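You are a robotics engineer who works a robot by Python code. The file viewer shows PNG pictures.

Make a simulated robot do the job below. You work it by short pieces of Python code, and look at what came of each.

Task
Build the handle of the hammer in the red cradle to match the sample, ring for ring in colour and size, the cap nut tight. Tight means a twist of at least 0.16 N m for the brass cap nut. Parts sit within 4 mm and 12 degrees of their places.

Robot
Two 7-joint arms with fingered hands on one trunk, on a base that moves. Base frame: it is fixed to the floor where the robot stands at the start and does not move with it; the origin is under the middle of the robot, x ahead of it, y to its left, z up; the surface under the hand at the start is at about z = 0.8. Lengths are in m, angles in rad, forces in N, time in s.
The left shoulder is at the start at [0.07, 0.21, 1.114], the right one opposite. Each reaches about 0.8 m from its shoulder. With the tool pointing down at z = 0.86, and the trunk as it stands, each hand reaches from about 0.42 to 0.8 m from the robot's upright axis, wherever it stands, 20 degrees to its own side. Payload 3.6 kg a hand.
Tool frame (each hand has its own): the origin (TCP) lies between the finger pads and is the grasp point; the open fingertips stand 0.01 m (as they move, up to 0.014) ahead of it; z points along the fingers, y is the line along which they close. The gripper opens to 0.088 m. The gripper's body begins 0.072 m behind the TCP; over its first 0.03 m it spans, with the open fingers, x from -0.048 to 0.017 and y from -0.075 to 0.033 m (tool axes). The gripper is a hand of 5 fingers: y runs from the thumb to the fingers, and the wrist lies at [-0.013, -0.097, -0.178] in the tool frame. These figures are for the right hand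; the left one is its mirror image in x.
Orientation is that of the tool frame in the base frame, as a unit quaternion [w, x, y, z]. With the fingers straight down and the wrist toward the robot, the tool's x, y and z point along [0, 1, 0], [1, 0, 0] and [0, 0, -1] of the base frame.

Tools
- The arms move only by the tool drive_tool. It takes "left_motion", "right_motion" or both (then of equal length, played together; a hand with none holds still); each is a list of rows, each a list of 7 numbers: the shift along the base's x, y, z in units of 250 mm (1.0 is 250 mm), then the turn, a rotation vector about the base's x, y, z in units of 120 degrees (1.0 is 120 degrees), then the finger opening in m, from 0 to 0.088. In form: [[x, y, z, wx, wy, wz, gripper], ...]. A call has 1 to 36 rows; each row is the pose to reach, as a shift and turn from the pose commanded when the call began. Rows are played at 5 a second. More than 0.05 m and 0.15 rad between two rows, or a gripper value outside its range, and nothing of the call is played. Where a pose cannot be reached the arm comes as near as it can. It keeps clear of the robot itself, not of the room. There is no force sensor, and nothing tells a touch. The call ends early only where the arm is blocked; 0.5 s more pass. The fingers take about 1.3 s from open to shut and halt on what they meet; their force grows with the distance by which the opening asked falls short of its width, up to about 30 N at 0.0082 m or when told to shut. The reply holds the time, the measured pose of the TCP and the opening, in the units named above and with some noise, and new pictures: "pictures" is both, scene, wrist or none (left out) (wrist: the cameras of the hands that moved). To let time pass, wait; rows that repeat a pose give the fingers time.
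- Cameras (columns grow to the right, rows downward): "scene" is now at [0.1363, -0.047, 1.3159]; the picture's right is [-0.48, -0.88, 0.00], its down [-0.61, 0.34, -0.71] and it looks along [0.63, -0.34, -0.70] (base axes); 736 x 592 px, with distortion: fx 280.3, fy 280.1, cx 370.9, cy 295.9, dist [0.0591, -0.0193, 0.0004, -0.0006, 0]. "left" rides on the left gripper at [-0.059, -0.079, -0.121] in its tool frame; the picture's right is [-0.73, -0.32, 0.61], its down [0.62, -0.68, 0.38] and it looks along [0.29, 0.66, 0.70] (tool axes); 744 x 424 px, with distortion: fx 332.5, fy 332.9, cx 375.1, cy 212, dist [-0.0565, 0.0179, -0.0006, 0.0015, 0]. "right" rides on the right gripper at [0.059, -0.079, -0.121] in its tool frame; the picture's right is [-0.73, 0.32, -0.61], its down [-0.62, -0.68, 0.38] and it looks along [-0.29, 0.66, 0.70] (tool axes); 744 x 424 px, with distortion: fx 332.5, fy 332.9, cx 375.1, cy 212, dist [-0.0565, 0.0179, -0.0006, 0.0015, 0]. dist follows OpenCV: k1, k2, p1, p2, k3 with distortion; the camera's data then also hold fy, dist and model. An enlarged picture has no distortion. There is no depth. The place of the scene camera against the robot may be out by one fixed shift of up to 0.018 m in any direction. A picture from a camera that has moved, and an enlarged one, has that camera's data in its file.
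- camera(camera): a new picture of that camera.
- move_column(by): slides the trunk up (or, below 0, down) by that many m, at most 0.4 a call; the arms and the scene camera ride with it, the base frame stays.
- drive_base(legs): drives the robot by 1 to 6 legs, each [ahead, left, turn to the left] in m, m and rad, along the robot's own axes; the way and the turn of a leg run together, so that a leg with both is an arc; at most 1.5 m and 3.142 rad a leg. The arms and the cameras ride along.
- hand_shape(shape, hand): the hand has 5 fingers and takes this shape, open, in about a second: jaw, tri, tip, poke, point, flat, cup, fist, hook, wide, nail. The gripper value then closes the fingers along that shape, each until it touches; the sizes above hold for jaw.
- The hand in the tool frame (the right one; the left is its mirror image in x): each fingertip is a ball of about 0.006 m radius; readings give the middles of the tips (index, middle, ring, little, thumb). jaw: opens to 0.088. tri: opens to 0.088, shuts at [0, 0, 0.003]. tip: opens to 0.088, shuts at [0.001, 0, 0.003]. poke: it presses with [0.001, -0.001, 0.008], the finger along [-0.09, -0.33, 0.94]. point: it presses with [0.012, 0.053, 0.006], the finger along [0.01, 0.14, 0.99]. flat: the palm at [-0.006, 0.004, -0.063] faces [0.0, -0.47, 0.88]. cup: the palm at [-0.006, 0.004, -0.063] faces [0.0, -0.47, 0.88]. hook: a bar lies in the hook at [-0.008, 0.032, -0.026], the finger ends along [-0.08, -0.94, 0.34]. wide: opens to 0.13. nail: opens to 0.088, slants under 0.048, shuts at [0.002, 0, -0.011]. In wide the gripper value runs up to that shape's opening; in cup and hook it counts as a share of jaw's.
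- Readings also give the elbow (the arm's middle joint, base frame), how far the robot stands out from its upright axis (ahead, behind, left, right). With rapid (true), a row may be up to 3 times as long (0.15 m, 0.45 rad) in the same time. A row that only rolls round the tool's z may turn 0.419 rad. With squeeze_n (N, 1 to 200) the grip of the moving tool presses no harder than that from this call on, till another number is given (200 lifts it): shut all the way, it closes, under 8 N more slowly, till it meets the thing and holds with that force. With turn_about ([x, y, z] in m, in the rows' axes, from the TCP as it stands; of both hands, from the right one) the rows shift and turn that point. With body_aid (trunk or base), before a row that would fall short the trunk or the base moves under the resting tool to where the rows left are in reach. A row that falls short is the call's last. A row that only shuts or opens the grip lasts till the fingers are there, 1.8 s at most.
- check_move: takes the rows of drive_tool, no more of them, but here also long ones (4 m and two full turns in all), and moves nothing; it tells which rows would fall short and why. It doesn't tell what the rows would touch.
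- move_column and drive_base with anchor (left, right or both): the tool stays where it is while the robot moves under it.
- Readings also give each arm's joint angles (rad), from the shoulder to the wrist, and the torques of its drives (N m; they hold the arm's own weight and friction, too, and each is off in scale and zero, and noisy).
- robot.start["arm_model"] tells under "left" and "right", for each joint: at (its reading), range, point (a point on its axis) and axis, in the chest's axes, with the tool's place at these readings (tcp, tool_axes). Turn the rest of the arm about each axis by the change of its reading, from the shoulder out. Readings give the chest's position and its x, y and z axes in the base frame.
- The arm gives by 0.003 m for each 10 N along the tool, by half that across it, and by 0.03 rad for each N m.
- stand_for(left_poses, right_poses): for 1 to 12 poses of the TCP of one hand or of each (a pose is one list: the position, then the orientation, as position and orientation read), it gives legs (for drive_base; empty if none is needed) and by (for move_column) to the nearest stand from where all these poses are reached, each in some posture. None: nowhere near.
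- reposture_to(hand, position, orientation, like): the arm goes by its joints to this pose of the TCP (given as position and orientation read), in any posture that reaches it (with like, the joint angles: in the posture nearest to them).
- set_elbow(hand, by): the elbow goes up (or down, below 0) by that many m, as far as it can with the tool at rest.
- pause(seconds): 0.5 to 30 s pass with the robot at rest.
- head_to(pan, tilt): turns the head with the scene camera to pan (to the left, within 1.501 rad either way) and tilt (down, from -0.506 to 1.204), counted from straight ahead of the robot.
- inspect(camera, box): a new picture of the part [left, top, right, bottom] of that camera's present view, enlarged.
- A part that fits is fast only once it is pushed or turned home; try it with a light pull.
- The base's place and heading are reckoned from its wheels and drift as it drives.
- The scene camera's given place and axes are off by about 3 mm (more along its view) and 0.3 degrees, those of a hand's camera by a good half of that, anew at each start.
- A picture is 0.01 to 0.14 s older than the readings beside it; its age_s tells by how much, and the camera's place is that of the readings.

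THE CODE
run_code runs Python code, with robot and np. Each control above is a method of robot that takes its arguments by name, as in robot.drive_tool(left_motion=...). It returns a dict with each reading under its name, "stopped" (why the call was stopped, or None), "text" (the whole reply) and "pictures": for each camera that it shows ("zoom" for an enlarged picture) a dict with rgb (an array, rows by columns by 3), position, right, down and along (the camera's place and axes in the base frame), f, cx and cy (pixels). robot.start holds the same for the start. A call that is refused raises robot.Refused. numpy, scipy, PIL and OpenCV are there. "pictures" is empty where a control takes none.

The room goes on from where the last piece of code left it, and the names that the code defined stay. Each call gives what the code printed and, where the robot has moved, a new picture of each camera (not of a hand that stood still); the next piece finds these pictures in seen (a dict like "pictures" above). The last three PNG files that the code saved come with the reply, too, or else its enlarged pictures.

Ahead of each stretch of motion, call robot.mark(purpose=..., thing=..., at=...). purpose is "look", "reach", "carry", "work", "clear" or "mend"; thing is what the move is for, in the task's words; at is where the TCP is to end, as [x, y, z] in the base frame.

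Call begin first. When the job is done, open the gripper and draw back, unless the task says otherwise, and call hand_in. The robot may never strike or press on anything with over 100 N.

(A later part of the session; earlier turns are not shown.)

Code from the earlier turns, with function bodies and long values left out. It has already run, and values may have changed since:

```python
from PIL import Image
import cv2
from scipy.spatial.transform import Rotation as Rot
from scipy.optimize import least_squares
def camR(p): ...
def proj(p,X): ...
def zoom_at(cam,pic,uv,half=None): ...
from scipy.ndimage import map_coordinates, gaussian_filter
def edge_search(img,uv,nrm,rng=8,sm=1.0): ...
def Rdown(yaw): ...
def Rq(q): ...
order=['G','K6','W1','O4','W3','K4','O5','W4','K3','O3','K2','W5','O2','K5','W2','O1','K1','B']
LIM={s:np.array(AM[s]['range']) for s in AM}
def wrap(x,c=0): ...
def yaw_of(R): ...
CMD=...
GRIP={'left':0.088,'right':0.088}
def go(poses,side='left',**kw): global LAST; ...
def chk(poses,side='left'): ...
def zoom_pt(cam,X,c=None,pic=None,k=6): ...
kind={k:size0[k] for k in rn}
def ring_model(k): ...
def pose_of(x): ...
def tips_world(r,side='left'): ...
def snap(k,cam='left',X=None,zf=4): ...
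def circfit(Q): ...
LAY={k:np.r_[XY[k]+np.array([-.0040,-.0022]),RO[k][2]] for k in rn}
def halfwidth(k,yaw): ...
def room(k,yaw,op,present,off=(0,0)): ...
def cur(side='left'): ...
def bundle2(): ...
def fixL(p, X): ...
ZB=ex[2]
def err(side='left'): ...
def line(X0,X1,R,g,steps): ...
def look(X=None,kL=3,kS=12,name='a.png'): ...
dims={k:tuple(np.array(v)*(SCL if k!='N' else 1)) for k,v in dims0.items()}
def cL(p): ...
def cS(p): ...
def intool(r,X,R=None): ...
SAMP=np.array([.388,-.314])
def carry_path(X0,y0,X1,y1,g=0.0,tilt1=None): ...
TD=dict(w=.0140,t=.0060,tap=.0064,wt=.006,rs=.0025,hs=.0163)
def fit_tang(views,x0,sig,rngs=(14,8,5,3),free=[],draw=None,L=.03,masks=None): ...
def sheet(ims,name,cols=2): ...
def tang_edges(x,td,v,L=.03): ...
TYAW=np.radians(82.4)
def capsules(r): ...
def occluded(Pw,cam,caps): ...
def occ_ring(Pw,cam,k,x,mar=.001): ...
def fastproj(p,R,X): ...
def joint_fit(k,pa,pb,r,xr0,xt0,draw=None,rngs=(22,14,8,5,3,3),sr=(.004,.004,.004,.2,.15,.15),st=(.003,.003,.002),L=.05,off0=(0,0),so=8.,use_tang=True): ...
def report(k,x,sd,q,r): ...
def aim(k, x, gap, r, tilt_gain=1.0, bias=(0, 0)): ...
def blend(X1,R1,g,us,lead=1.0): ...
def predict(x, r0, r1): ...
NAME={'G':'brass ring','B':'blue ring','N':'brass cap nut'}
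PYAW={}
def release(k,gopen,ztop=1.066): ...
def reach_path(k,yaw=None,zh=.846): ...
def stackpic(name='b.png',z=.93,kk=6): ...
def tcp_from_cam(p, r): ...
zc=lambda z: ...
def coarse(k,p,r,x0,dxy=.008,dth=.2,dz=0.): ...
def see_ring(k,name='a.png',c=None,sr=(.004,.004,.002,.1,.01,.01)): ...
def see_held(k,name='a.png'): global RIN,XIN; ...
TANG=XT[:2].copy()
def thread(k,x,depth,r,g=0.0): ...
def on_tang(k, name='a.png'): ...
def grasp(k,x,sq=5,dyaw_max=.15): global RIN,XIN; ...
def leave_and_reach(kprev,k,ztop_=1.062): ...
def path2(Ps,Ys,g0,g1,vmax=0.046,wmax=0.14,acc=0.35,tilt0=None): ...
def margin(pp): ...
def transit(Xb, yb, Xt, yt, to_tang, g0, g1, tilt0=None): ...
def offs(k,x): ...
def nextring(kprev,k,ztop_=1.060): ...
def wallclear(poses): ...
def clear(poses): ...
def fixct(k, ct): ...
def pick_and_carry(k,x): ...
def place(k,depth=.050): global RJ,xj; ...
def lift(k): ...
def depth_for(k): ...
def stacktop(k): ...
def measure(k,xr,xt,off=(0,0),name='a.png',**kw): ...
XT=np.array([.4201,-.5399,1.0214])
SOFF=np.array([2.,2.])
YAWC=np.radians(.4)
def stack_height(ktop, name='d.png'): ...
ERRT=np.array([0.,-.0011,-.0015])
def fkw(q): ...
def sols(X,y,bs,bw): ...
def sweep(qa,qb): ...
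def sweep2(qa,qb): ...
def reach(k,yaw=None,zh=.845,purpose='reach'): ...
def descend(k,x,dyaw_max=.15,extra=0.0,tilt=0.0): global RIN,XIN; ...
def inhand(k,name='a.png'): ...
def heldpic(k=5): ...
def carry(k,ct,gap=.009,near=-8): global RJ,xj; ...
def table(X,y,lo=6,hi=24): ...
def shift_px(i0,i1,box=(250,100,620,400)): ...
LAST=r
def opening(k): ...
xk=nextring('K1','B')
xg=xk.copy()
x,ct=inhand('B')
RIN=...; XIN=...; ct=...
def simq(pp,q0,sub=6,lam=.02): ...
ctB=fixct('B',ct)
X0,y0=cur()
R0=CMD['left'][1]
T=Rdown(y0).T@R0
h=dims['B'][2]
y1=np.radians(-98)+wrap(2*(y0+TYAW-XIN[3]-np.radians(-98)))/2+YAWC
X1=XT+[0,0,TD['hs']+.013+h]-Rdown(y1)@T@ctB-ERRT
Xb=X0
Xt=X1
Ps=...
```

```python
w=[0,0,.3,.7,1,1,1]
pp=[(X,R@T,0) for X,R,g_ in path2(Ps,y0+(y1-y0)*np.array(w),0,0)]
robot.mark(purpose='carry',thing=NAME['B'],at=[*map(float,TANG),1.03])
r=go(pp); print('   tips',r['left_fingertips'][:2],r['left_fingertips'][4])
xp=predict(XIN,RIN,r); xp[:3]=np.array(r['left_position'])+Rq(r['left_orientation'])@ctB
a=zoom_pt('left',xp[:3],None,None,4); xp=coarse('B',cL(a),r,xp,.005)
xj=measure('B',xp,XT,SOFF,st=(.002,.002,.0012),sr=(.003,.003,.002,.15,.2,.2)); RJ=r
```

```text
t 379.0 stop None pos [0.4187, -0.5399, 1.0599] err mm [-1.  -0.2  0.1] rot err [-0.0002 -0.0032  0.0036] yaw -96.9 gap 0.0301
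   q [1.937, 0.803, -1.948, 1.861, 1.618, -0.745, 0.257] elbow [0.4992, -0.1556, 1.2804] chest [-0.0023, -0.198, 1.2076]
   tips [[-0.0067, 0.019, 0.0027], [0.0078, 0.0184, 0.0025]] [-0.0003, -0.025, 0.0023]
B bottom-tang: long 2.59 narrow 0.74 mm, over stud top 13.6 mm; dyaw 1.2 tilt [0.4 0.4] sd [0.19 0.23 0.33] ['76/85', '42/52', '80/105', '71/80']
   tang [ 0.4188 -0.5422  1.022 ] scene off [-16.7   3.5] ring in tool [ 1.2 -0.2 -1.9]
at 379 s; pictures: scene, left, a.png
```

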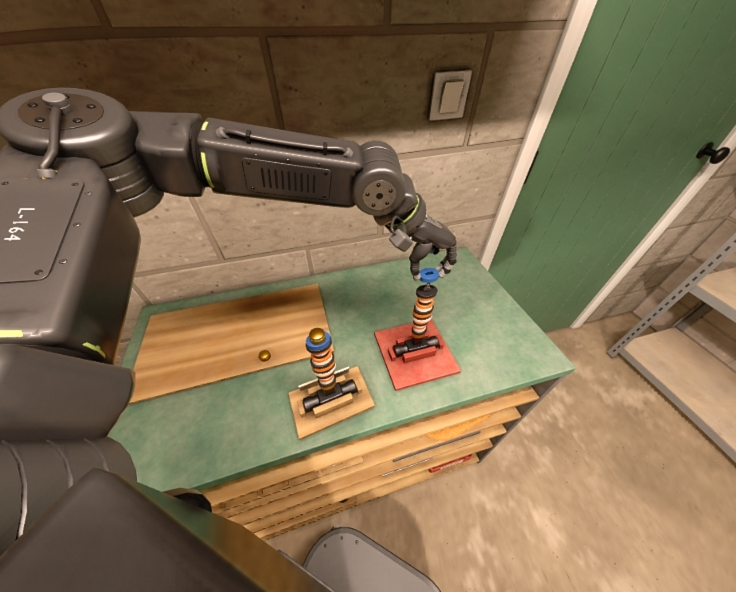

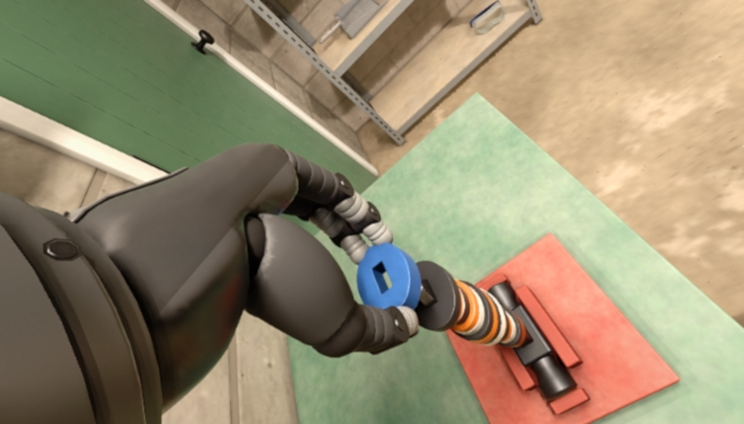

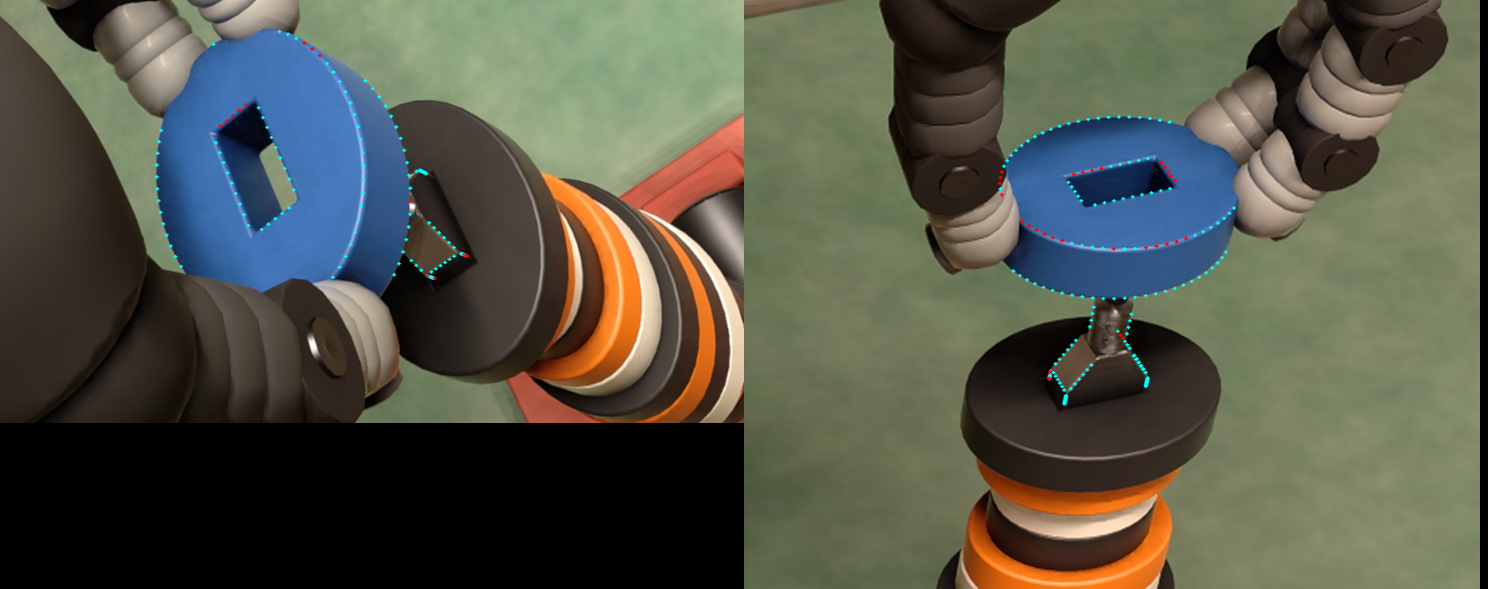

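```python
ok=place('B',.0176); print(ok)
```

```text
t 379.9 stop None pos [0.419, -0.5423, 1.0484] err mm [ 0.4 -0.1 -0.3] rot err [ 0.0017 -0.0036  0.0031] yaw -98.1 gap 0.0301
   q [1.911, 0.794, -1.948, 1.85, 1.616, -0.73, 0.232] elbow [0.4994, -0.1562, 1.2757] chest [-0.0022, -0.1981, 1.2076]
B bottom-tang: long 0.47 narrow 0.12 mm, over stud top 3.7 mm; dyaw 0.8 tilt [0.8 0.1] sd [0.24 0.29 0.37] ['80/92', '14/17', '87/111', '52/64']
   tang [ 0.4188 -0.5414  1.0219] scene off [-12.3   1.6] ring in tool [-0.2 -1.1 -3.4]
t 381.5 stop None pos [0.419, -0.5419, 1.0278] err mm [0.6 0.7 0.5] rot err [-0.0003 -0.0036  0.0015] yaw -99.1 gap 0.03
   q [1.873, 0.785, -1.976, 1.84, 1.588, -0.681, 0.218] elbow [0.5026, -0.1646, 1.2675] chest [-0.003, -0.1988, 1.2083]
   tips [[-0.0067, 0.019, 0.0027], [0.0078, 0.0184, 0.0025]] [-0.0003, -0.025, 0.0023] dtau [ 0.19 -0.44  0.06 -0.42 -0.01  0.06 -0.05]
B bottom-tang: long -0.67 narrow 0.26 mm, over stud top -18.7 mm; dyaw -0.8 tilt [0.9 0.3] sd [0.38 0.45 1.15] ['80/92', '7/8', '85/108', '12/14']
   tang [ 0.4189 -0.5421  1.0219] scene off [-12.4  -1. ] ring in tool [ 0.3  1.1 -1.6]
True
at 382 s; pictures: scene, left, b.png, c.png
```

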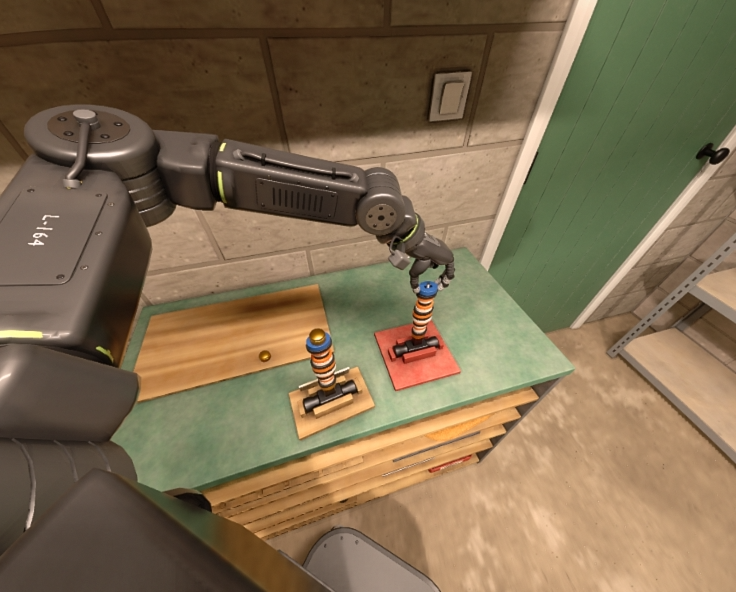

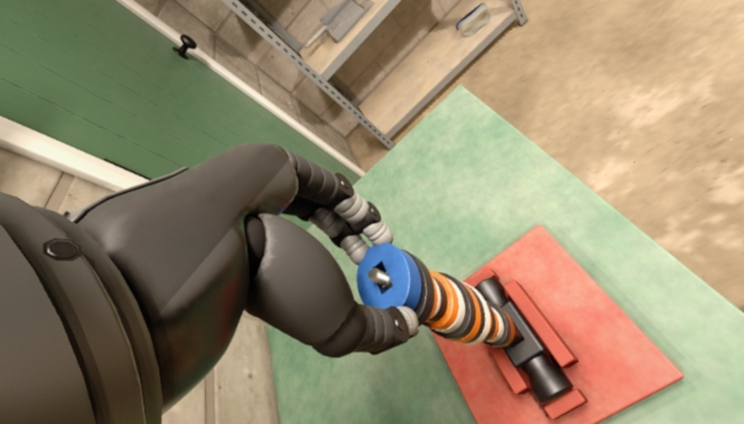

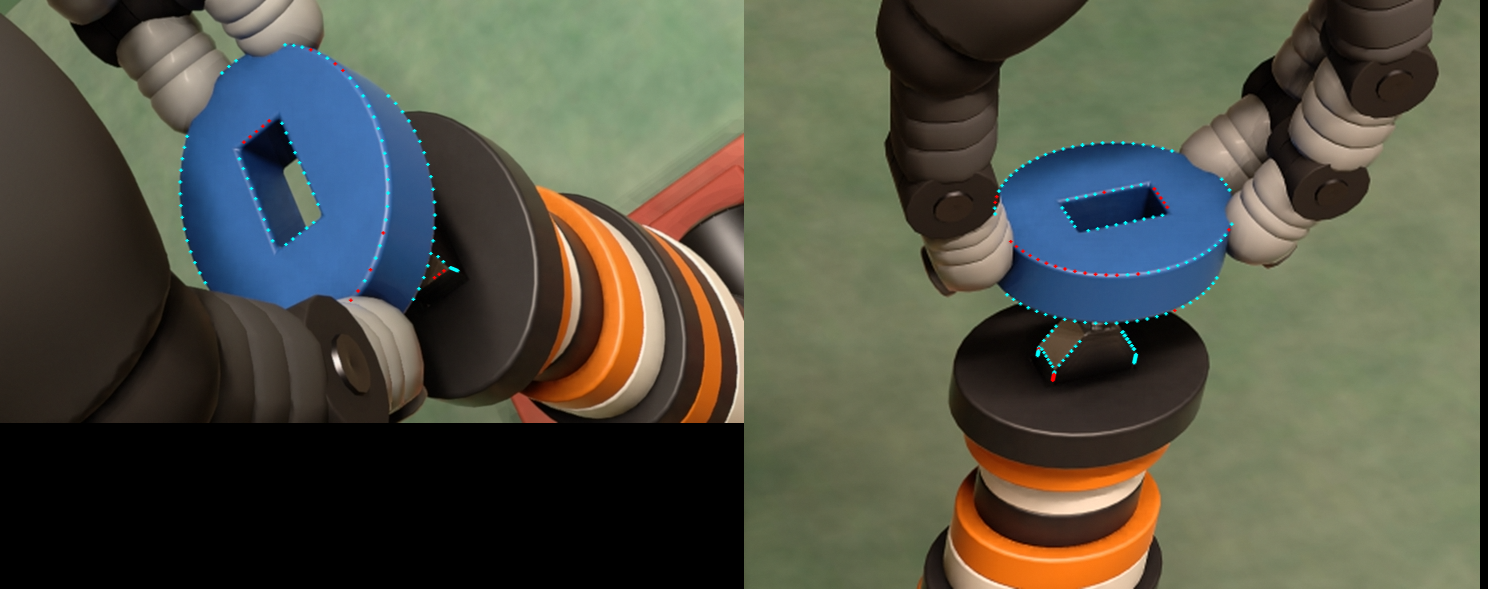

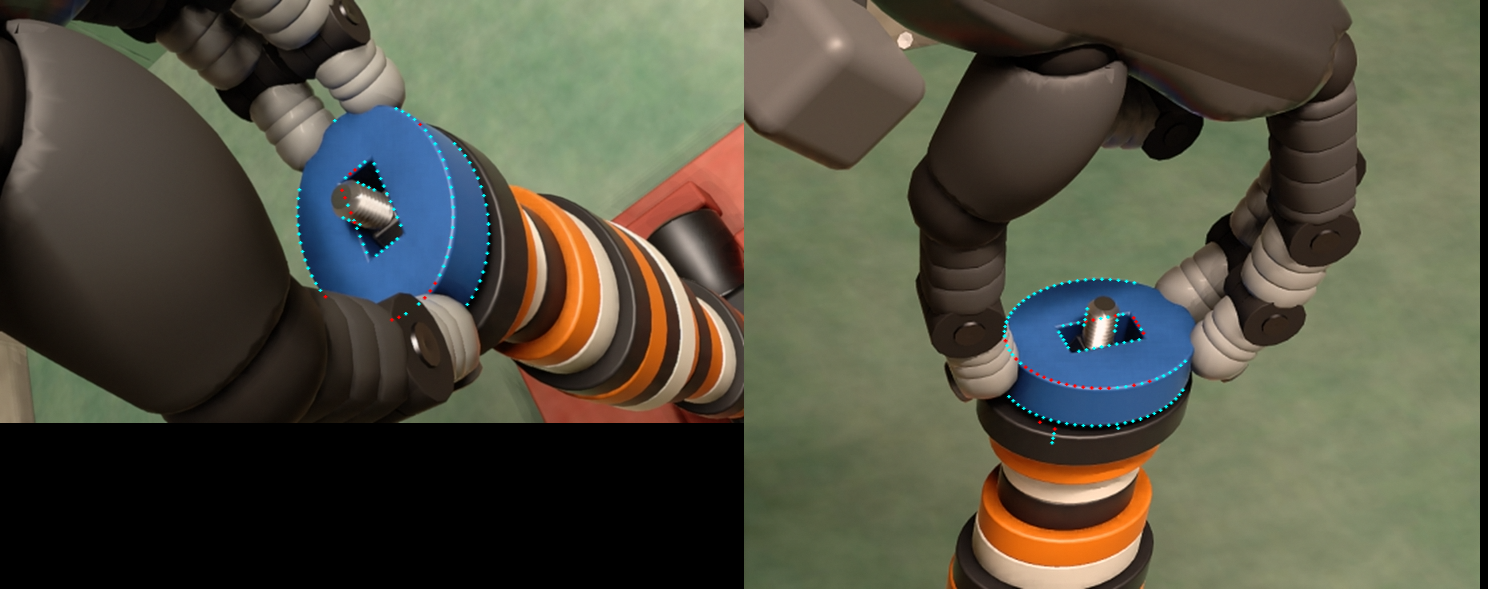

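```python
ps=robot.camera(camera='scene')['pictures']['scene']
pn=zoom_at('scene',ps,proj(cS(ps),np.r_[LAY['N'][:2],.819]),(736/40,592/40)); pz=zoom_at('scene',ps,proj(cS(ps),np.r_[SAMP,1.03]),(736/28,592/28))
Image.fromarray(np.hstack([pn['rgb'],pz['rgb']])).save('a.png'); print(cS(pn)['f'],cS(pz)['f'],cS(pn)['position'])
```

```text
4522.3 3845.2 [ 0.116  -0.2852  1.3953]
at 382 s; pictures: a.png
```

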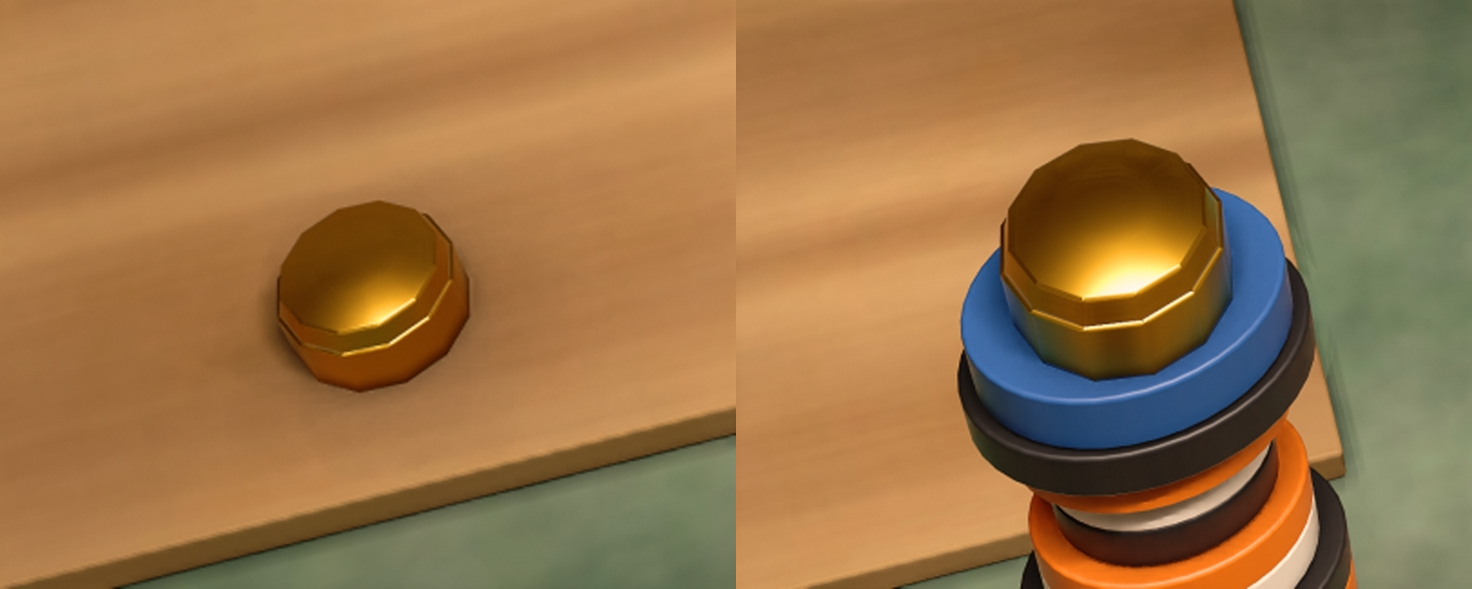

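```python
def nutverts(x,ND):
    c,R=pose_of(x); an=np.arange(12)*np.pi/6; U=np.c_[np.cos(an),np.sin(an),0*an]
    return [(U*r_+[0,0,z])@R.T+c for r_,z in ((ND[0],0),(ND[0],ND[2]),(ND[1],ND[3]))]
obs=[[(468,282),(469,315),(445,356),(405,382),(360,391),(320,380)],[(428,213),(451,243),(453,281),(428,318),(388,345),(343,354),(303,342),(279,315),(278,280)],[(377,201),(410,208),(434,232),(438,266),(414,301),(381,326),(338,334),(301,321),(282,262),(303,232),(338,209)]]
P=cS(pn)
def rf(v):
    V=nutverts([v[0],v[1],ZB,v[2],0,0],v[3:7]); out=[]
    for o,vv in zip(obs,V):
        uv=fastproj(P,camR(P),vv)
        for u in o: d=uv-u; out+=list(d[np.argmin(np.linalg.norm(d,axis=1))])
    return np.array(out)
best=min((least_squares(rf,[*LAY['N'][:2],t,.013,.0118,.0105,.015],x_scale=[.001,.001,.1,.001,.001,.001,.001],loss='soft_l1') for t in np.arange(0,.52,.1)),key=lambda s:s.cost)
print(best.x,np.degrees(best.x[2])%30,np.abs(best.fun).mean())
ND=best.x[3:7].copy(); xn=np.array([best.x[0],best.x[1],ZB,best.x[2],0,0])
obs=[[(1230-736,260),(1231-736,293),(1215-736,330),(1184-736,357),(1147-736,375),(1095-736,380),(1043-736,362),(1012-736,322)],[(1223-736,203),(1224-736,250),(1197-736,293),(1145-736,322),(1085-736,329),(1030-736,309),(1002-736,268),(1002-736,225)],[(1132-736,139),(1180-736,158),(1205-736,192),(1207-736,230),(1184-736,269),(1140-736,295),(1085-736,300),(1037-736,283),(1008-736,250),(1007-736,208),(1030-736,170),(1077-736,144)]]
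obs[0]=obs[0][-4:]
P=cS(pz)
def rf2(v):
    V=nutverts([v[0],v[1],v[3],v[2],0,0],ND); out=[]
    for o,vv in zip(obs,V):
        uv=fastproj(P,camR(P),vv)
        for u in o: d=uv-u; out+=list(d[np.argmin(np.linalg.norm(d,axis=1))])
    return np.array(out)
b2=min((least_squares(rf2,[*SAMP,t,1.0286],x_scale=[.001,.001,.1,.001],loss='soft_l1') for t in np.arange(0,.52,.1)),key=lambda s:s.cost); print(b2.x,np.abs(b2.fun).mean(),SAMP)
```

```text
[ 0.5504 -0.2078  0.0933  0.0127  0.0113  0.01    0.0138] 5.347710131964039 1.1070941021171865
[ 0.3857 -0.3165 -0.0227  1.0325] 2.0400894019904996 [ 0.388 -0.314]
at 382 s; pictures: none, as the robot has not moved
```

```python
LAY['N']=np.array([xn[0],xn[1],xn[3]]); print(NAME.get('N'))
X0,R0=CMD['left']; y0=wrap(yaw_of(R0),-1.0); tl=Rot.from_matrix(Rdown(y0).T@R0).as_rotvec()
CMDsave=[X0.copy(),R0.copy()]; q0=np.array(LAST['left_joint angles'])
up=line(X0,np.r_[X0[:2],1.06],R0,.048,[.008,.016,.016]); Xt=up[-1][0]
for yn in (-9.7,-39.7,-69.7):
    Xb=np.r_[xn[:2],.85]; yb=np.radians(yn)
    Ps=[Xt,Xt+[.035,.02,.03],np.r_[Xt[:2]+[.12,.07],Xt[2]+.03],np.r_[Xb[:2]*.6+Xt[:2]*.4+[.09,.0],Xb[2]+.14],Xb+[0,0,.09],Xb]
    pp=path2(Ps,yb+(y0-yb)*np.array([1,.9,.65,.3,0,0]),.048,.037,tilt0=tl); dn=[(Xb-[0,0,.028],pp[-1][1],.037)]
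    Q=simq(up+pp+dn,q0); print(yn,len(pp),clear([p for p in pp if np.linalg.norm(p[0][:2]-Xt[:2])>.02]+dn),chk(up+pp+dn))
    for p,q in list(zip(pp+dn,Q[3:]))[::-1][:14:2][::-1]: print('  ',p[0].round(3),int(np.degrees(yaw_of(p[1]))),q.round(2))
```

```text
brass cap nut
-9.7 15 [0.031 0.023] every row is in reach
   [ 0.486 -0.488  1.07 ] -78 [ 2.03  0.98 -2.02  1.93  1.47 -0.83  0.52]
   [ 0.522 -0.434  1.049] -62 [ 2.05  1.15 -2.09  2.04  1.24 -0.92  0.81]
   [ 0.545 -0.372  1.016] -46 [ 2.04  1.32 -2.14  2.16  1.02 -1.03  1.07]
   [ 0.557 -0.305  0.973] -30 [ 1.98  1.5  -2.2   2.25  0.8  -1.13  1.31]
   [ 0.555 -0.236  0.914] -15 [ 1.88  1.64 -2.31  2.3   0.56 -1.18  1.56]
   [ 0.551 -0.208  0.858] -9 [ 1.75  1.6  -2.42  2.24  0.38 -1.12  1.81]
   [ 0.55  -0.208  0.822] -9 [ 1.64  1.49 -2.45  2.16  0.28 -1.06  1.98]
-39.7 14 [0.05  0.024] every row is in reach
   [ 0.468 -0.506  1.074] -89 [ 1.99  0.93 -1.97  1.87  1.63 -0.8   0.26]
   [ 0.518 -0.44   1.052] -76 [ 2.02  1.15 -2.05  1.98  1.44 -0.83  0.44]
   [ 0.546 -0.368  1.013] -63 [ 2.01  1.39 -2.11  2.1   1.22 -0.87  0.61]
   [ 0.557 -0.296  0.966] -52 [ 1.96  1.62 -2.18  2.19  1.   -0.88  0.74]
   [ 0.555 -0.231  0.908] -42 [ 1.89  1.81 -2.29  2.23  0.75 -0.81  0.88]
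   [ 0.551 -0.208  0.857] -39 [ 1.84  1.79 -2.44  2.17  0.51 -0.7   1.09]
   [ 0.55  -0.208  0.822] -39 [ 1.74  1.67 -2.5   2.09  0.29 -0.61  1.38]
-69.7 14 [0.079 0.024] every row is in reach
   [ 0.468 -0.506  1.074] -94 [ 1.96  0.93 -1.94  1.84  1.71 -0.8   0.11]
   [ 0.518 -0.44   1.052] -87 [ 1.97  1.16 -1.99  1.91  1.65 -0.81  0.07]
   [ 0.546 -0.368  1.013] -81 [ 1.95  1.4  -2.05  1.99  1.56 -0.8   0.05]
   [ 0.557 -0.296  0.966] -75 [ 1.91  1.63 -2.11  2.06  1.46 -0.75 -0.  ]
   [ 0.555 -0.231  0.908] -71 [ 1.83  1.81 -2.2   2.07  1.37 -0.63 -0.07]
   [ 0.551 -0.208  0.857] -69 [ 1.78  1.8  -2.33  2.01  1.3  -0.45 -0.06]
   [ 0.55  -0.208  0.822] -69 [ 1.73  1.7  -2.43  1.94  1.2  -0.28  0.06]
at 382 s; pictures: scene
```

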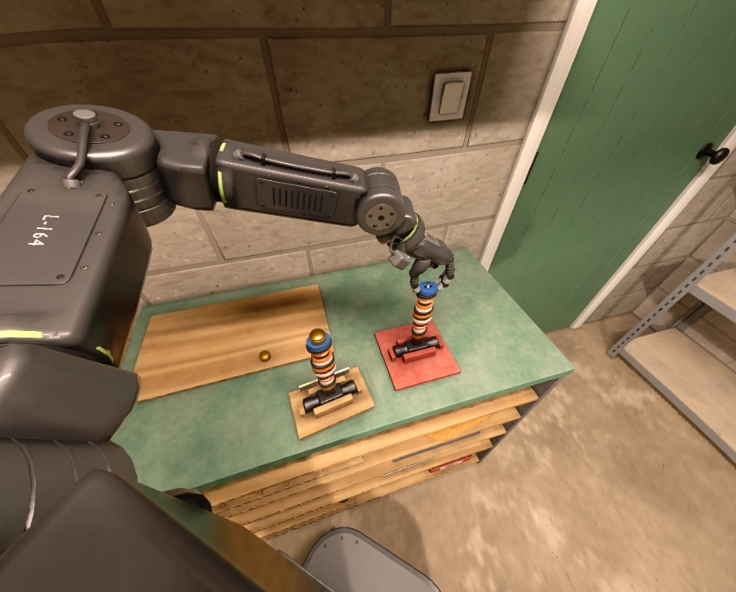

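```python
yn=-39.7; Xb=np.r_[xn[:2]+[.0005,.002],.85]; yb=np.radians(yn); GN=.0375
r=release('B',opening('B'),1.06)
Ps=[Xt,Xt+[.035,.02,.03],np.r_[Xt[:2]+[.12,.07],Xt[2]+.03],np.r_[Xb[:2]*.6+Xt[:2]*.4+[.09,.0],Xb[2]+.14],Xb+[0,0,.09],Xb]
pp=path2(Ps,yb+(y0-yb)*np.array([1,.9,.65,.3,0,0]),GRIP['left'],GN,tilt0=tl)
robot.mark(purpose='reach',thing=NAME['N'],at=[*map(float,xn[:2]),0.821])
r=go(pp)
a=zoom_pt('left',xn[:3]+[0,0,.007],None,None,4); Image.fromarray(a['rgb']).save('a.png'); stackpic('b.png',.96,6)
ps=robot.camera(camera='scene')['pictures']['scene']; pt=zoom_at('scene',ps,proj(cS(ps),np.r_[XT[:2],1.025]),(736/28,592/28)); Image.fromarray(pt['rgb']).save('c.png')
```

```text
t 383.7 stop None pos [0.4184, -0.544, 1.0611] err mm [ 0.  -1.4  1.1] rot err [-0.0003 -0.0035  0.0035] yaw -98.9 gap 0.049
   q [1.916, 0.791, -1.929, 1.834, 1.655, -0.752, 0.19] elbow [0.4982, -0.1585, 1.2783] chest [-0.0031, -0.199, 1.2083]
t 387.5 stop None pos [0.5509, -0.2046, 0.8494] err mm [-0.   1.2 -0.6] rot err [-0.001  -0.0027  0.0002] yaw -39.7 gap 0.0382
   q [1.538, 1.73, -2.215, 2.159, 0.414, -0.639, 1.251] elbow [0.419, 0.1034, 1.1923] chest [-0.0029, -0.1953, 1.2071]
at 387 s; pictures: scene, left, a.png, b.png, c.png
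```

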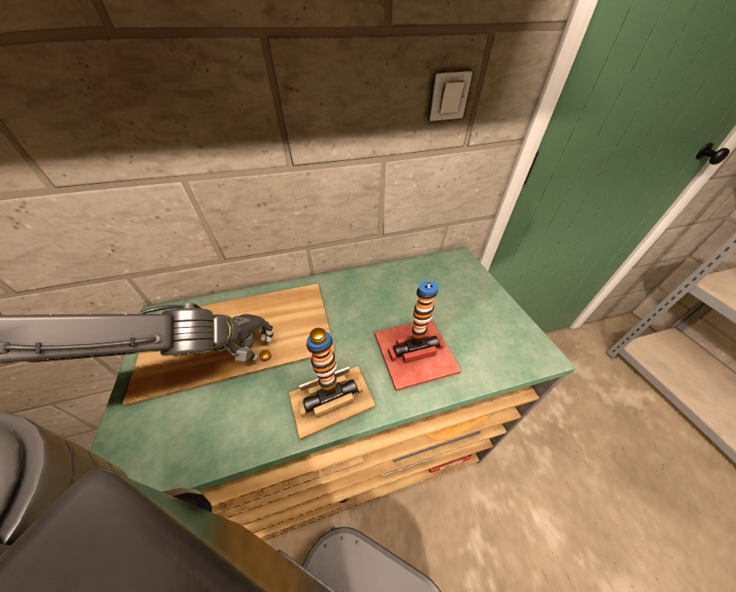

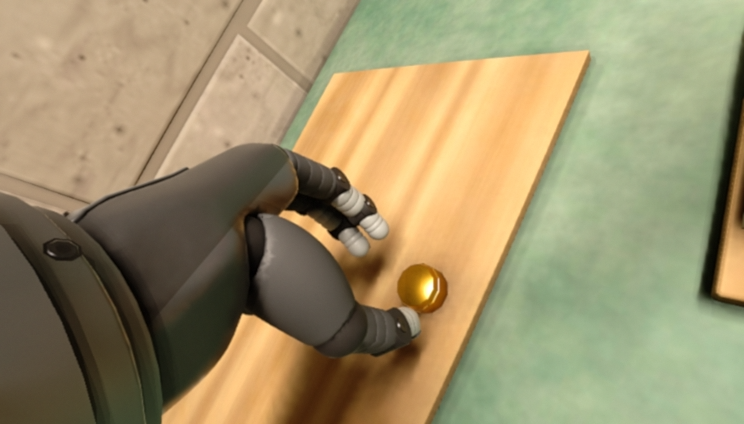

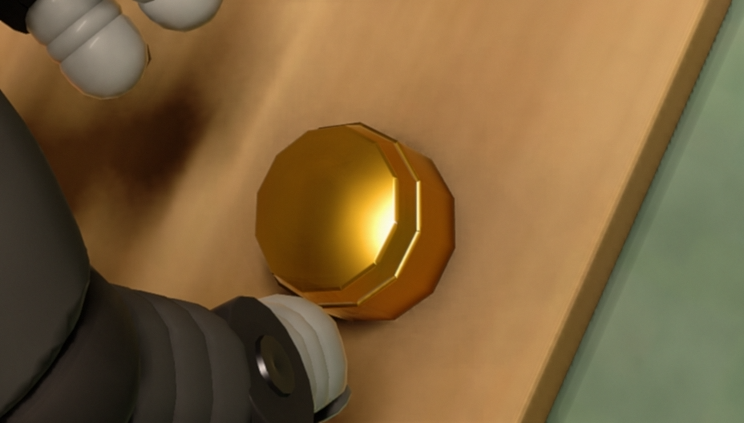

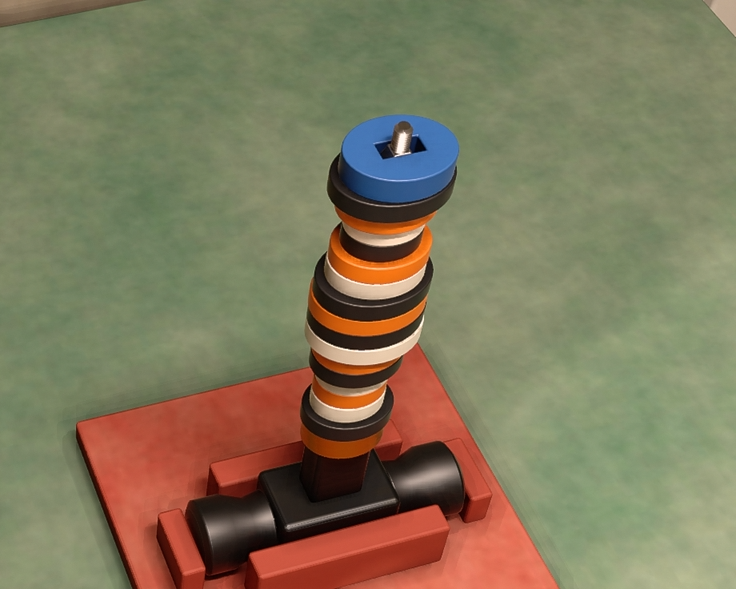

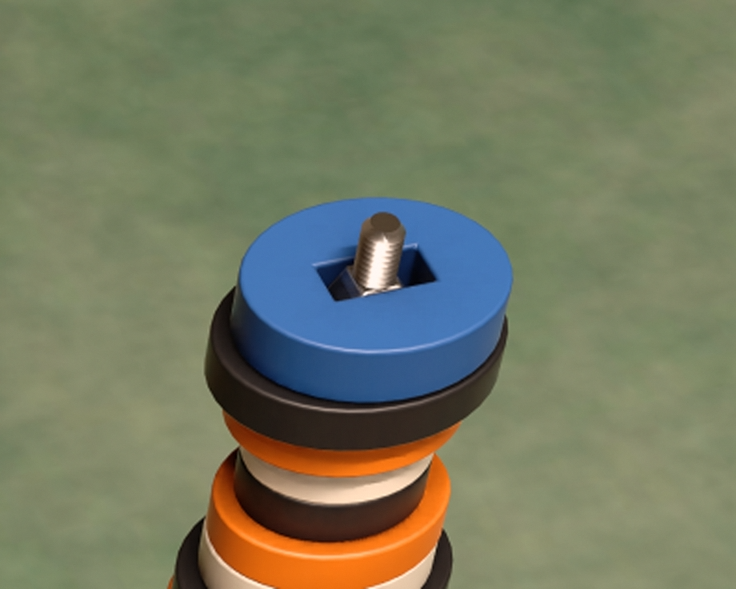

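```python
ps=robot.camera(camera='scene')['pictures']['scene']
def tall(xy):
    out=[]
    for z in (.995,.915):
        out.append(cS(zoom_at('scene',ps,proj(cS(ps),np.r_[xy,z]),(736/18,592/18))))
    return out
A=tall(np.array([.387,-.3155])); Bq=tall(XT[:2])
Image.fromarray(np.vstack([np.hstack([A[0]['rgb'][:,120:620],Bq[0]['rgb'][:,120:620]]),np.hstack([A[1]['rgb'][:,120:620],Bq[1]['rgb'][:,120:620]])])).save('a.png')
print([(k,kind[k]) for k in order])
```

```text
[('G', 'G'), ('K6', 'M'), ('W1', 'S'), ('O4', 'S'), ('W3', 'S'), ('K4', 'M'), ('O5', 'M'), ('W4', 'L'), ('K3', 'L'), ('O3', 'L'), ('K2', 'L'), ('W5', 'M'), ('O2', 'M'), ('K5', 'S'), ('W2', 'S'), ('O1', 'M'), ('K1', 'L'), ('B', 'B')]
at 387 s; pictures: a.png
```

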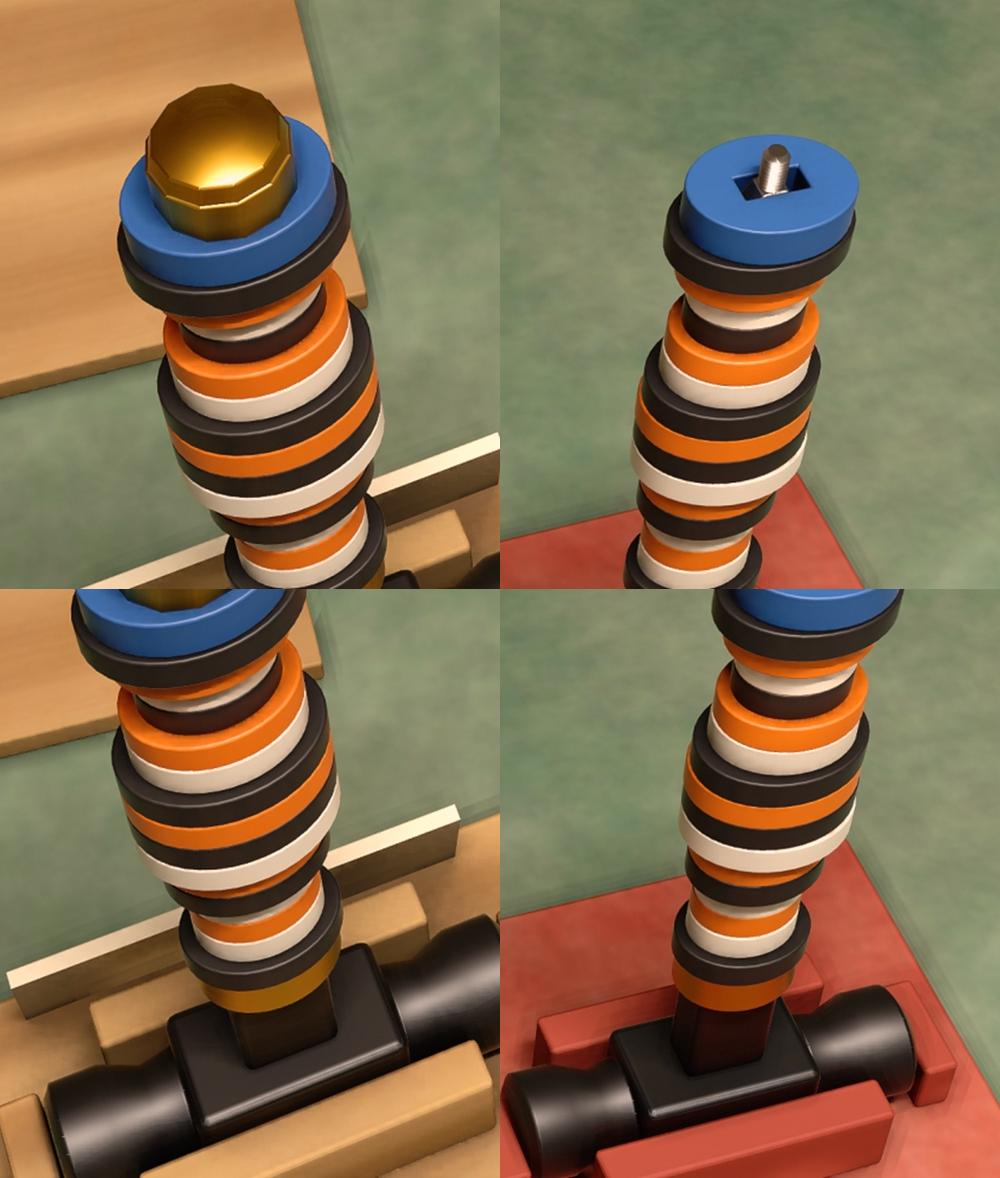

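```python
def nut_model():
    P=[];T=[];N=[];typ=[]
    for t,(r_,z) in enumerate(((ND[0],0),(ND[0],ND[2]),(ND[1],ND[3]))):
        for i in range(12):
            a0,a1=i*np.pi/6,(i+1)*np.pi/6; A=np.array([r_*np.cos(a0),r_*np.sin(a0),z]); B_=np.array([r_*np.cos(a1),r_*np.sin(a1),z]); am=(a0+a1)/2
            for u in (.2,.4,.6,.8): P.append(A+(B_-A)*u); T.append((B_-A)/np.linalg.norm(B_-A)); N.append([np.cos(am),np.sin(am),0]); typ.append(t)
    return dict(P=np.array(P),T=np.array(T),N=np.array(N),typ=np.array(typ))
def occ_nut(Pw,cam,x,mar=.0008):
    c,R=pose_of(x); p=(Pw-c)@R; v=(cam-Pw)@R; v/=np.linalg.norm(v,axis=1)[:,None]; m=np.zeros(len(Pw),bool)
    for t in np.arange(0,.07,.0007):
        q=p+v*t; rr=np.hypot(q[:,0],q[:,1]); m|=((q[:,2]>-mar)&(q[:,2]<ND[2]+mar)&(rr<ND[0]+mar))|((q[:,2]>0)&(q[:,2]<ND[3]+mar)&(rr<ND[1]+mar))
    return m
def nut_fit(pa,pb,r,xn0,xb0=None,draw=None,rngs=(14,9,6,4,3,3),sn=(.003,.003,.002,.15,.1,.1),sb=(.002,.002,.0012,.05),off0=(0,0),so=12.,caps=None):
    m=nut_model(); mb=ring_model('B'); views=[p for p in (pa,pb) if p is not None]; isS=[p is pb for p in views]; Rs=[camR(p) for p in views]; caps=capsules(r) if caps is None else caps
    imgs=[gaussian_filter(np.sqrt(p['rgb'].astype(float))*16,(1,1,0)) for p in views]; useB=xb0 is not None
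    x0=np.r_[xn0,xb0 if useB else [0,0,2,0],off0]; sig=np.r_[sn,sb,so,so]; x=x0.copy(); nr=len(m['P'])
    def pts(x):
        c,R=pose_of(x); cb,Rb=pose_of(np.r_[x[6:10],0,0]); return np.r_[m['P']@R.T+c,mb['P']@Rb.T+cb],np.r_[m['T']@R.T,mb['T']@Rb.T],np.r_[m['N']@R.T,mb['N']@Rb.T]
    def uvs(x,i): return fastproj(views[i],Rs[i],pts(x)[0])+(x[10:12] if isS[i] else 0)
    for rg in rngs:
        T=[]
        for i,p in enumerate(views):
            Pw,Tw,Nw=pts(x); uv=uvs(x,i); d=fastproj(p,Rs[i],Pw+1e-4*Tw)-fastproj(p,Rs[i],Pw); n=np.c_[d[:,1],-d[:,0]]; n/=np.linalg.norm(n,axis=1)[:,None]
            v=p['position']-Pw; f=np.sum(Nw*v,1)/np.linalg.norm(v,axis=1); fa,fb=f[:nr],f[nr:]
            w=np.r_[np.where(m['typ']==2,np.where(fa<0,1,.5),np.where(m['typ']==1,.5*(fa>-.05),1.*(fa>.08))),useB*np.where(mb['typ']==0,np.where(fb<0,1,.4),np.where(mb['typ']==1,.6*(fb>0.1),0.))]
            e,g=edge_search(imgs[i],uv,n,rg); w=w*(g>0.9)*~occluded(Pw,p['position'],caps)
            if useB: w[nr:]*=~occ_nut(Pw[nr:],p['position'],x[:6])
            T.append((e,n,w))
        def rf(x): return np.concatenate([np.sum((uvs(x,i)-e)*n,1) for i,(e,n,w) in enumerate(T)])
        W0=np.concatenate([w for e,n,w in T])
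        for it in range(4):
            r0=rf(x); hs=sig*1e-3; J=np.array([(rf(x+np.eye(len(x))[j]*hs[j])-r0)/1e-3 for j in range(len(x))]).T
            Wt=W0**2/(1+(r0/max(.8,rg/4))**2)/4.; Hm=J.T@(J*Wt[:,None])+np.eye(len(x)); x=x-sig*np.linalg.solve(Hm,J.T@(Wt*r0)+(x-x0)/sig)
    r0=rf(x); cov=np.linalg.inv(Hm)*np.outer(sig,sig); A=np.zeros((3,len(x))); A[:,:3]=np.eye(3); A[:,6:9]=-np.eye(3); q=[];o=0; cost=0
    for i,(e,n,w) in enumerate(T):
        rr=np.abs(r0[o:o+len(w)]); o+=len(w); cost+=np.sum((rr<1.5)*w)
        for sl in(slice(0,nr),slice(nr,None)):
            ww=w[sl]>0; q.append('%d/%d'%((rr[sl][ww]<1.5).sum(),ww.sum()))
        if draw is not None:
            im=views[i]['rgb'].copy()
            for u,ww,r_ in zip(uvs(x,i),w,rr):
                if ww>0: cv2.circle(im,tuple(int(round(t*16)) for t in u),18,(0,255,255) if r_<1.5 else (255,0,0),-1,cv2.LINE_AA,4)
            draw.append(im)
    return x,np.sqrt(np.diag(A@cov@A.T)),q,cost
def nut_best(pa,pb,r,xn0,xb0=None,name='a.png',dths=(0,),dxy=(0,),**kw):
    best=None
    for dth in dths:
        for dx in dxy:
            for dy in dxy:
                dr=[]; o=nut_fit(pa,pb,r,np.array(xn0)+[dx,dy,0,dth,0,0],xb0,draw=dr,**kw)
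                if best is None or o[3]>best[0][3]: best=(o,dr)
    sheet(best[1],name) if len(best[1])>1 else Image.fromarray(best[1][0]).save(name); return best[0]
x,sd,q,cs=nut_best(cL(a),None,LAST,xn,dxy=(-.0015,0,.0015),sn=(.003,.003,.002,.15,.01,.01))
print(x[:3],np.degrees(x[3:6]),q,(intool(LAST,x[:3])*1e3).round(1)); xn1=x[:6].copy()
```

```text
[ 0.5508 -0.2065  0.813 ] [ 5.8727 -0.0084  0.1086] ['78/89', '0/0'] [-1.5  1.1 36.4]
at 387 s; pictures: a.png
```

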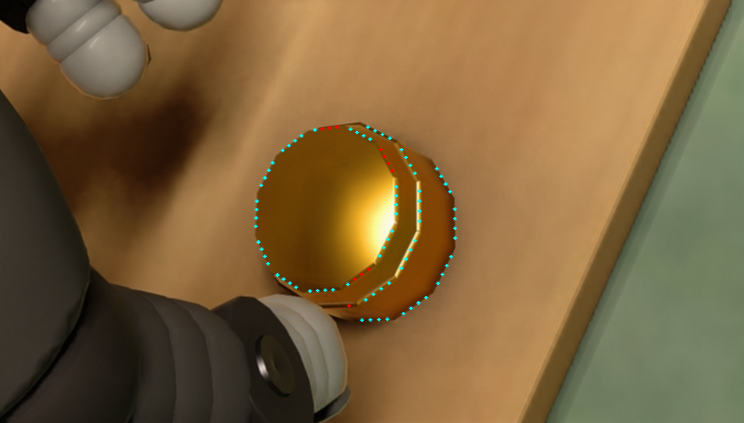

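```python
ND=ND*1.010
x,sd,q,cs=nut_best(cL(a),None,LAST,np.r_[xn1[0]+.001,xn1[1],.811,xn1[3:]],dxy=(-.001,0,.001),sn=(.003,.003,.0008,.15,.01,.01))
print(x[:3],np.degrees(x[3:6]),q); xn1=x[:6].copy()
X0,R0=CMD['left']; pic=robot.camera(camera='left')['pictures']['left']; Xm=.25*np.array(LAST['left_position'])+.75*tcp_from_cam(pic,LAST)
X1=X0+(xn1[:3]+[0,0,.0100])-Xm; R1=Rdown(xn1[3]-np.radians(45))@Rot.from_rotvec([-.02,0,0]).as_matrix(); print(X1)
r=go(blend(X1,R1,GRIP['left'],[.3,.62,.85,1.0],1.5)); print('   tips',r['left_fingertips'][:2],r['left_fingertips'][4])
a=zoom_pt('left',xn1[:3]+[0,0,.007],None,None,4)
x,sd,q,cs=nut_best(cL(a),None,LAST,xn1,dxy=(-.0015,0,.0015),sn=(.003,.003,.0012,.15,.01,.01)); pic=robot.camera(camera='left')['pictures']['left']
print(x[:3],np.degrees(x[3:6]),q,'in tool',(Rq(r['left_orientation']).T@(x[:3]-tcp_from_cam(pic,r))*1e3).round(1),(intool(LAST,x[:3])*1e3).round(1)); xn2=x[:6].copy()
```

```text
[ 0.5518 -0.2066  0.8113] [5.8288 0.012  0.2243] ['83/89', '0/0']
[ 0.5514 -0.2078  0.8205]
t 388.6 stop None pos [0.5518, -0.2083, 0.8207] err mm [ 0.4 -0.5  0.2] rot err [ 0.0043  0.0005 -0.0027] yaw -39.3 gap 0.0382
   q [1.499, 1.635, -2.297, 2.093, 0.197, -0.606, 1.499] elbow [0.4386, 0.0811, 1.1886] chest [-0.0024, -0.1954, 1.2092]
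   tips [[-0.007, 0.025, 0.0031], [0.0075, 0.0248, 0.004]] [-0.0006, -0.0257, 0.0012]
[ 0.5539 -0.2075  0.8112] [ 5.0894 -0.0669  0.3037] ['82/92', '0/0'] in tool [ 0.5 -0.7 11.8] [1.9 1.  9.5]
at 389 s; pictures: scene, left, a.png
```

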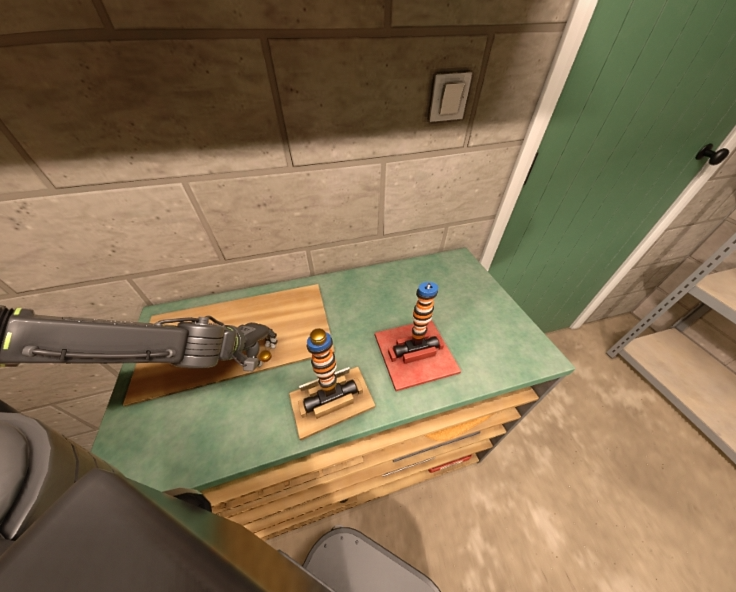

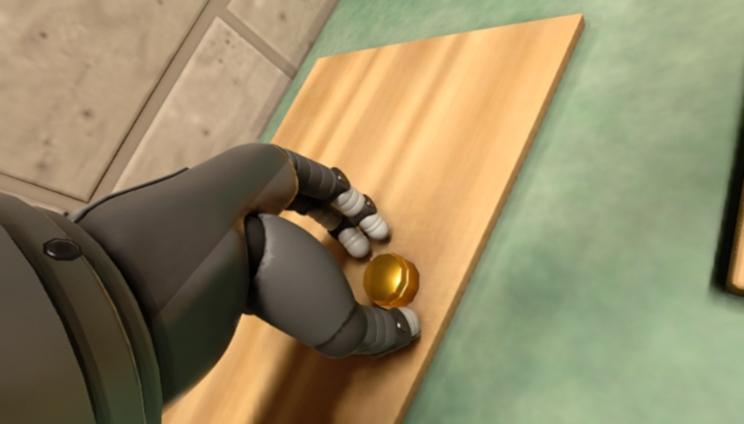

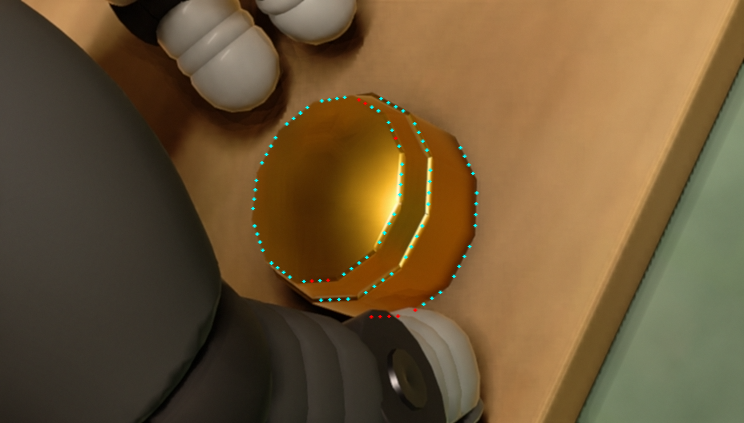

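```python
X0,R1=CMD['left']; X1=X0+[0,0,-.0019]
r=go([(X1,R1,GRIP['left']),(X1,R1,0.0)],squeeze_n=7); print('   tips',r['left_fingertips'][:2],r['left_fingertips'][4])
def nut_held(x0,name='a.png',**kw):
    a=zoom_pt('left',x0[:3]+[0,0,.007],None,None,4)
    x,sd,q,cs=nut_best(cL(a),None,LAST,x0,name=name,dxy=(-.0015,0,.0015),**kw); pic=robot.camera(camera='left')['pictures']['left']
    ct=Rq(LAST['left_orientation']).T@(x[:3]-tcp_from_cam(pic,LAST)); print('nut',x[:3],np.degrees(x[3:6]).round(1),q,'in tool',(ct*1e3).round(1),(intool(LAST,x[:3])*1e3).round(1)); return x[:6],ct
xn3,ct=nut_held(xn2,'a.png',sn=(.003,.003,.003,.15,.08,.08)); R3=LAST
robot.mark(purpose='carry',thing=NAME['N'],at=[*map(float,TANG),1.045])
r=go([(X1+[0,0,z],R1,0) for z in(.002,.008,.018)]); print('   tips',r['left_fingertips'][:2],r['left_fingertips'][4])
xn4,ctN=nut_held(predict(xn3,R3,r)[:6],'b.png',sn=(.003,.003,.003,.15,.08,.08)); R4=LAST
```

```text
t 390.2 stop None pos [0.5526, -0.2071, 0.8193] err mm [1.2 0.7 0.7] rot err [ 0.0043  0.0005 -0.0027] yaw -39.3 gap 0.0184
   q [1.496, 1.625, -2.302, 2.084, 0.185, -0.604, 1.517] elbow [0.441, 0.0804, 1.1877] chest [-0.0025, -0.1953, 1.2092]
   tips [[-0.0078, 0.0144, 0.0031], [0.0075, 0.0134, 0.0026]] [-0.0005, -0.0198, 0.0026]
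nut [ 0.5524 -0.2081  0.8111] [5.  0.6 0.9] ['68/78', '0/0'] in tool [-0.  -1.1  9.3] [-0.9  0.3  8.2]
t 391.5 stop None pos [0.5505, -0.2079, 0.8372] err mm [-0.9 -0.1  0.6] rot err [ 0.0052 -0.0014 -0.0027] yaw -39.3 gap 0.0164
   q [1.501, 1.679, -2.244, 2.131, 0.283, -0.627, 1.4] elbow [0.4289, 0.0912, 1.1926] chest [-0.0024, -0.1953, 1.2092]
   tips [[-0.0071, 0.013, 0.0044], [0.0066, 0.0127, 0.0042]] [0.0004, -0.0175, 0.0023]
nut [ 0.5503 -0.2072  0.8281] [4.4 3.  1.2] ['56/64', '0/0'] in tool [-0.3 -1.7  8.7] [ 0.4 -0.8  9.1]
at 391 s; pictures: scene, left, a.png, b.png
```

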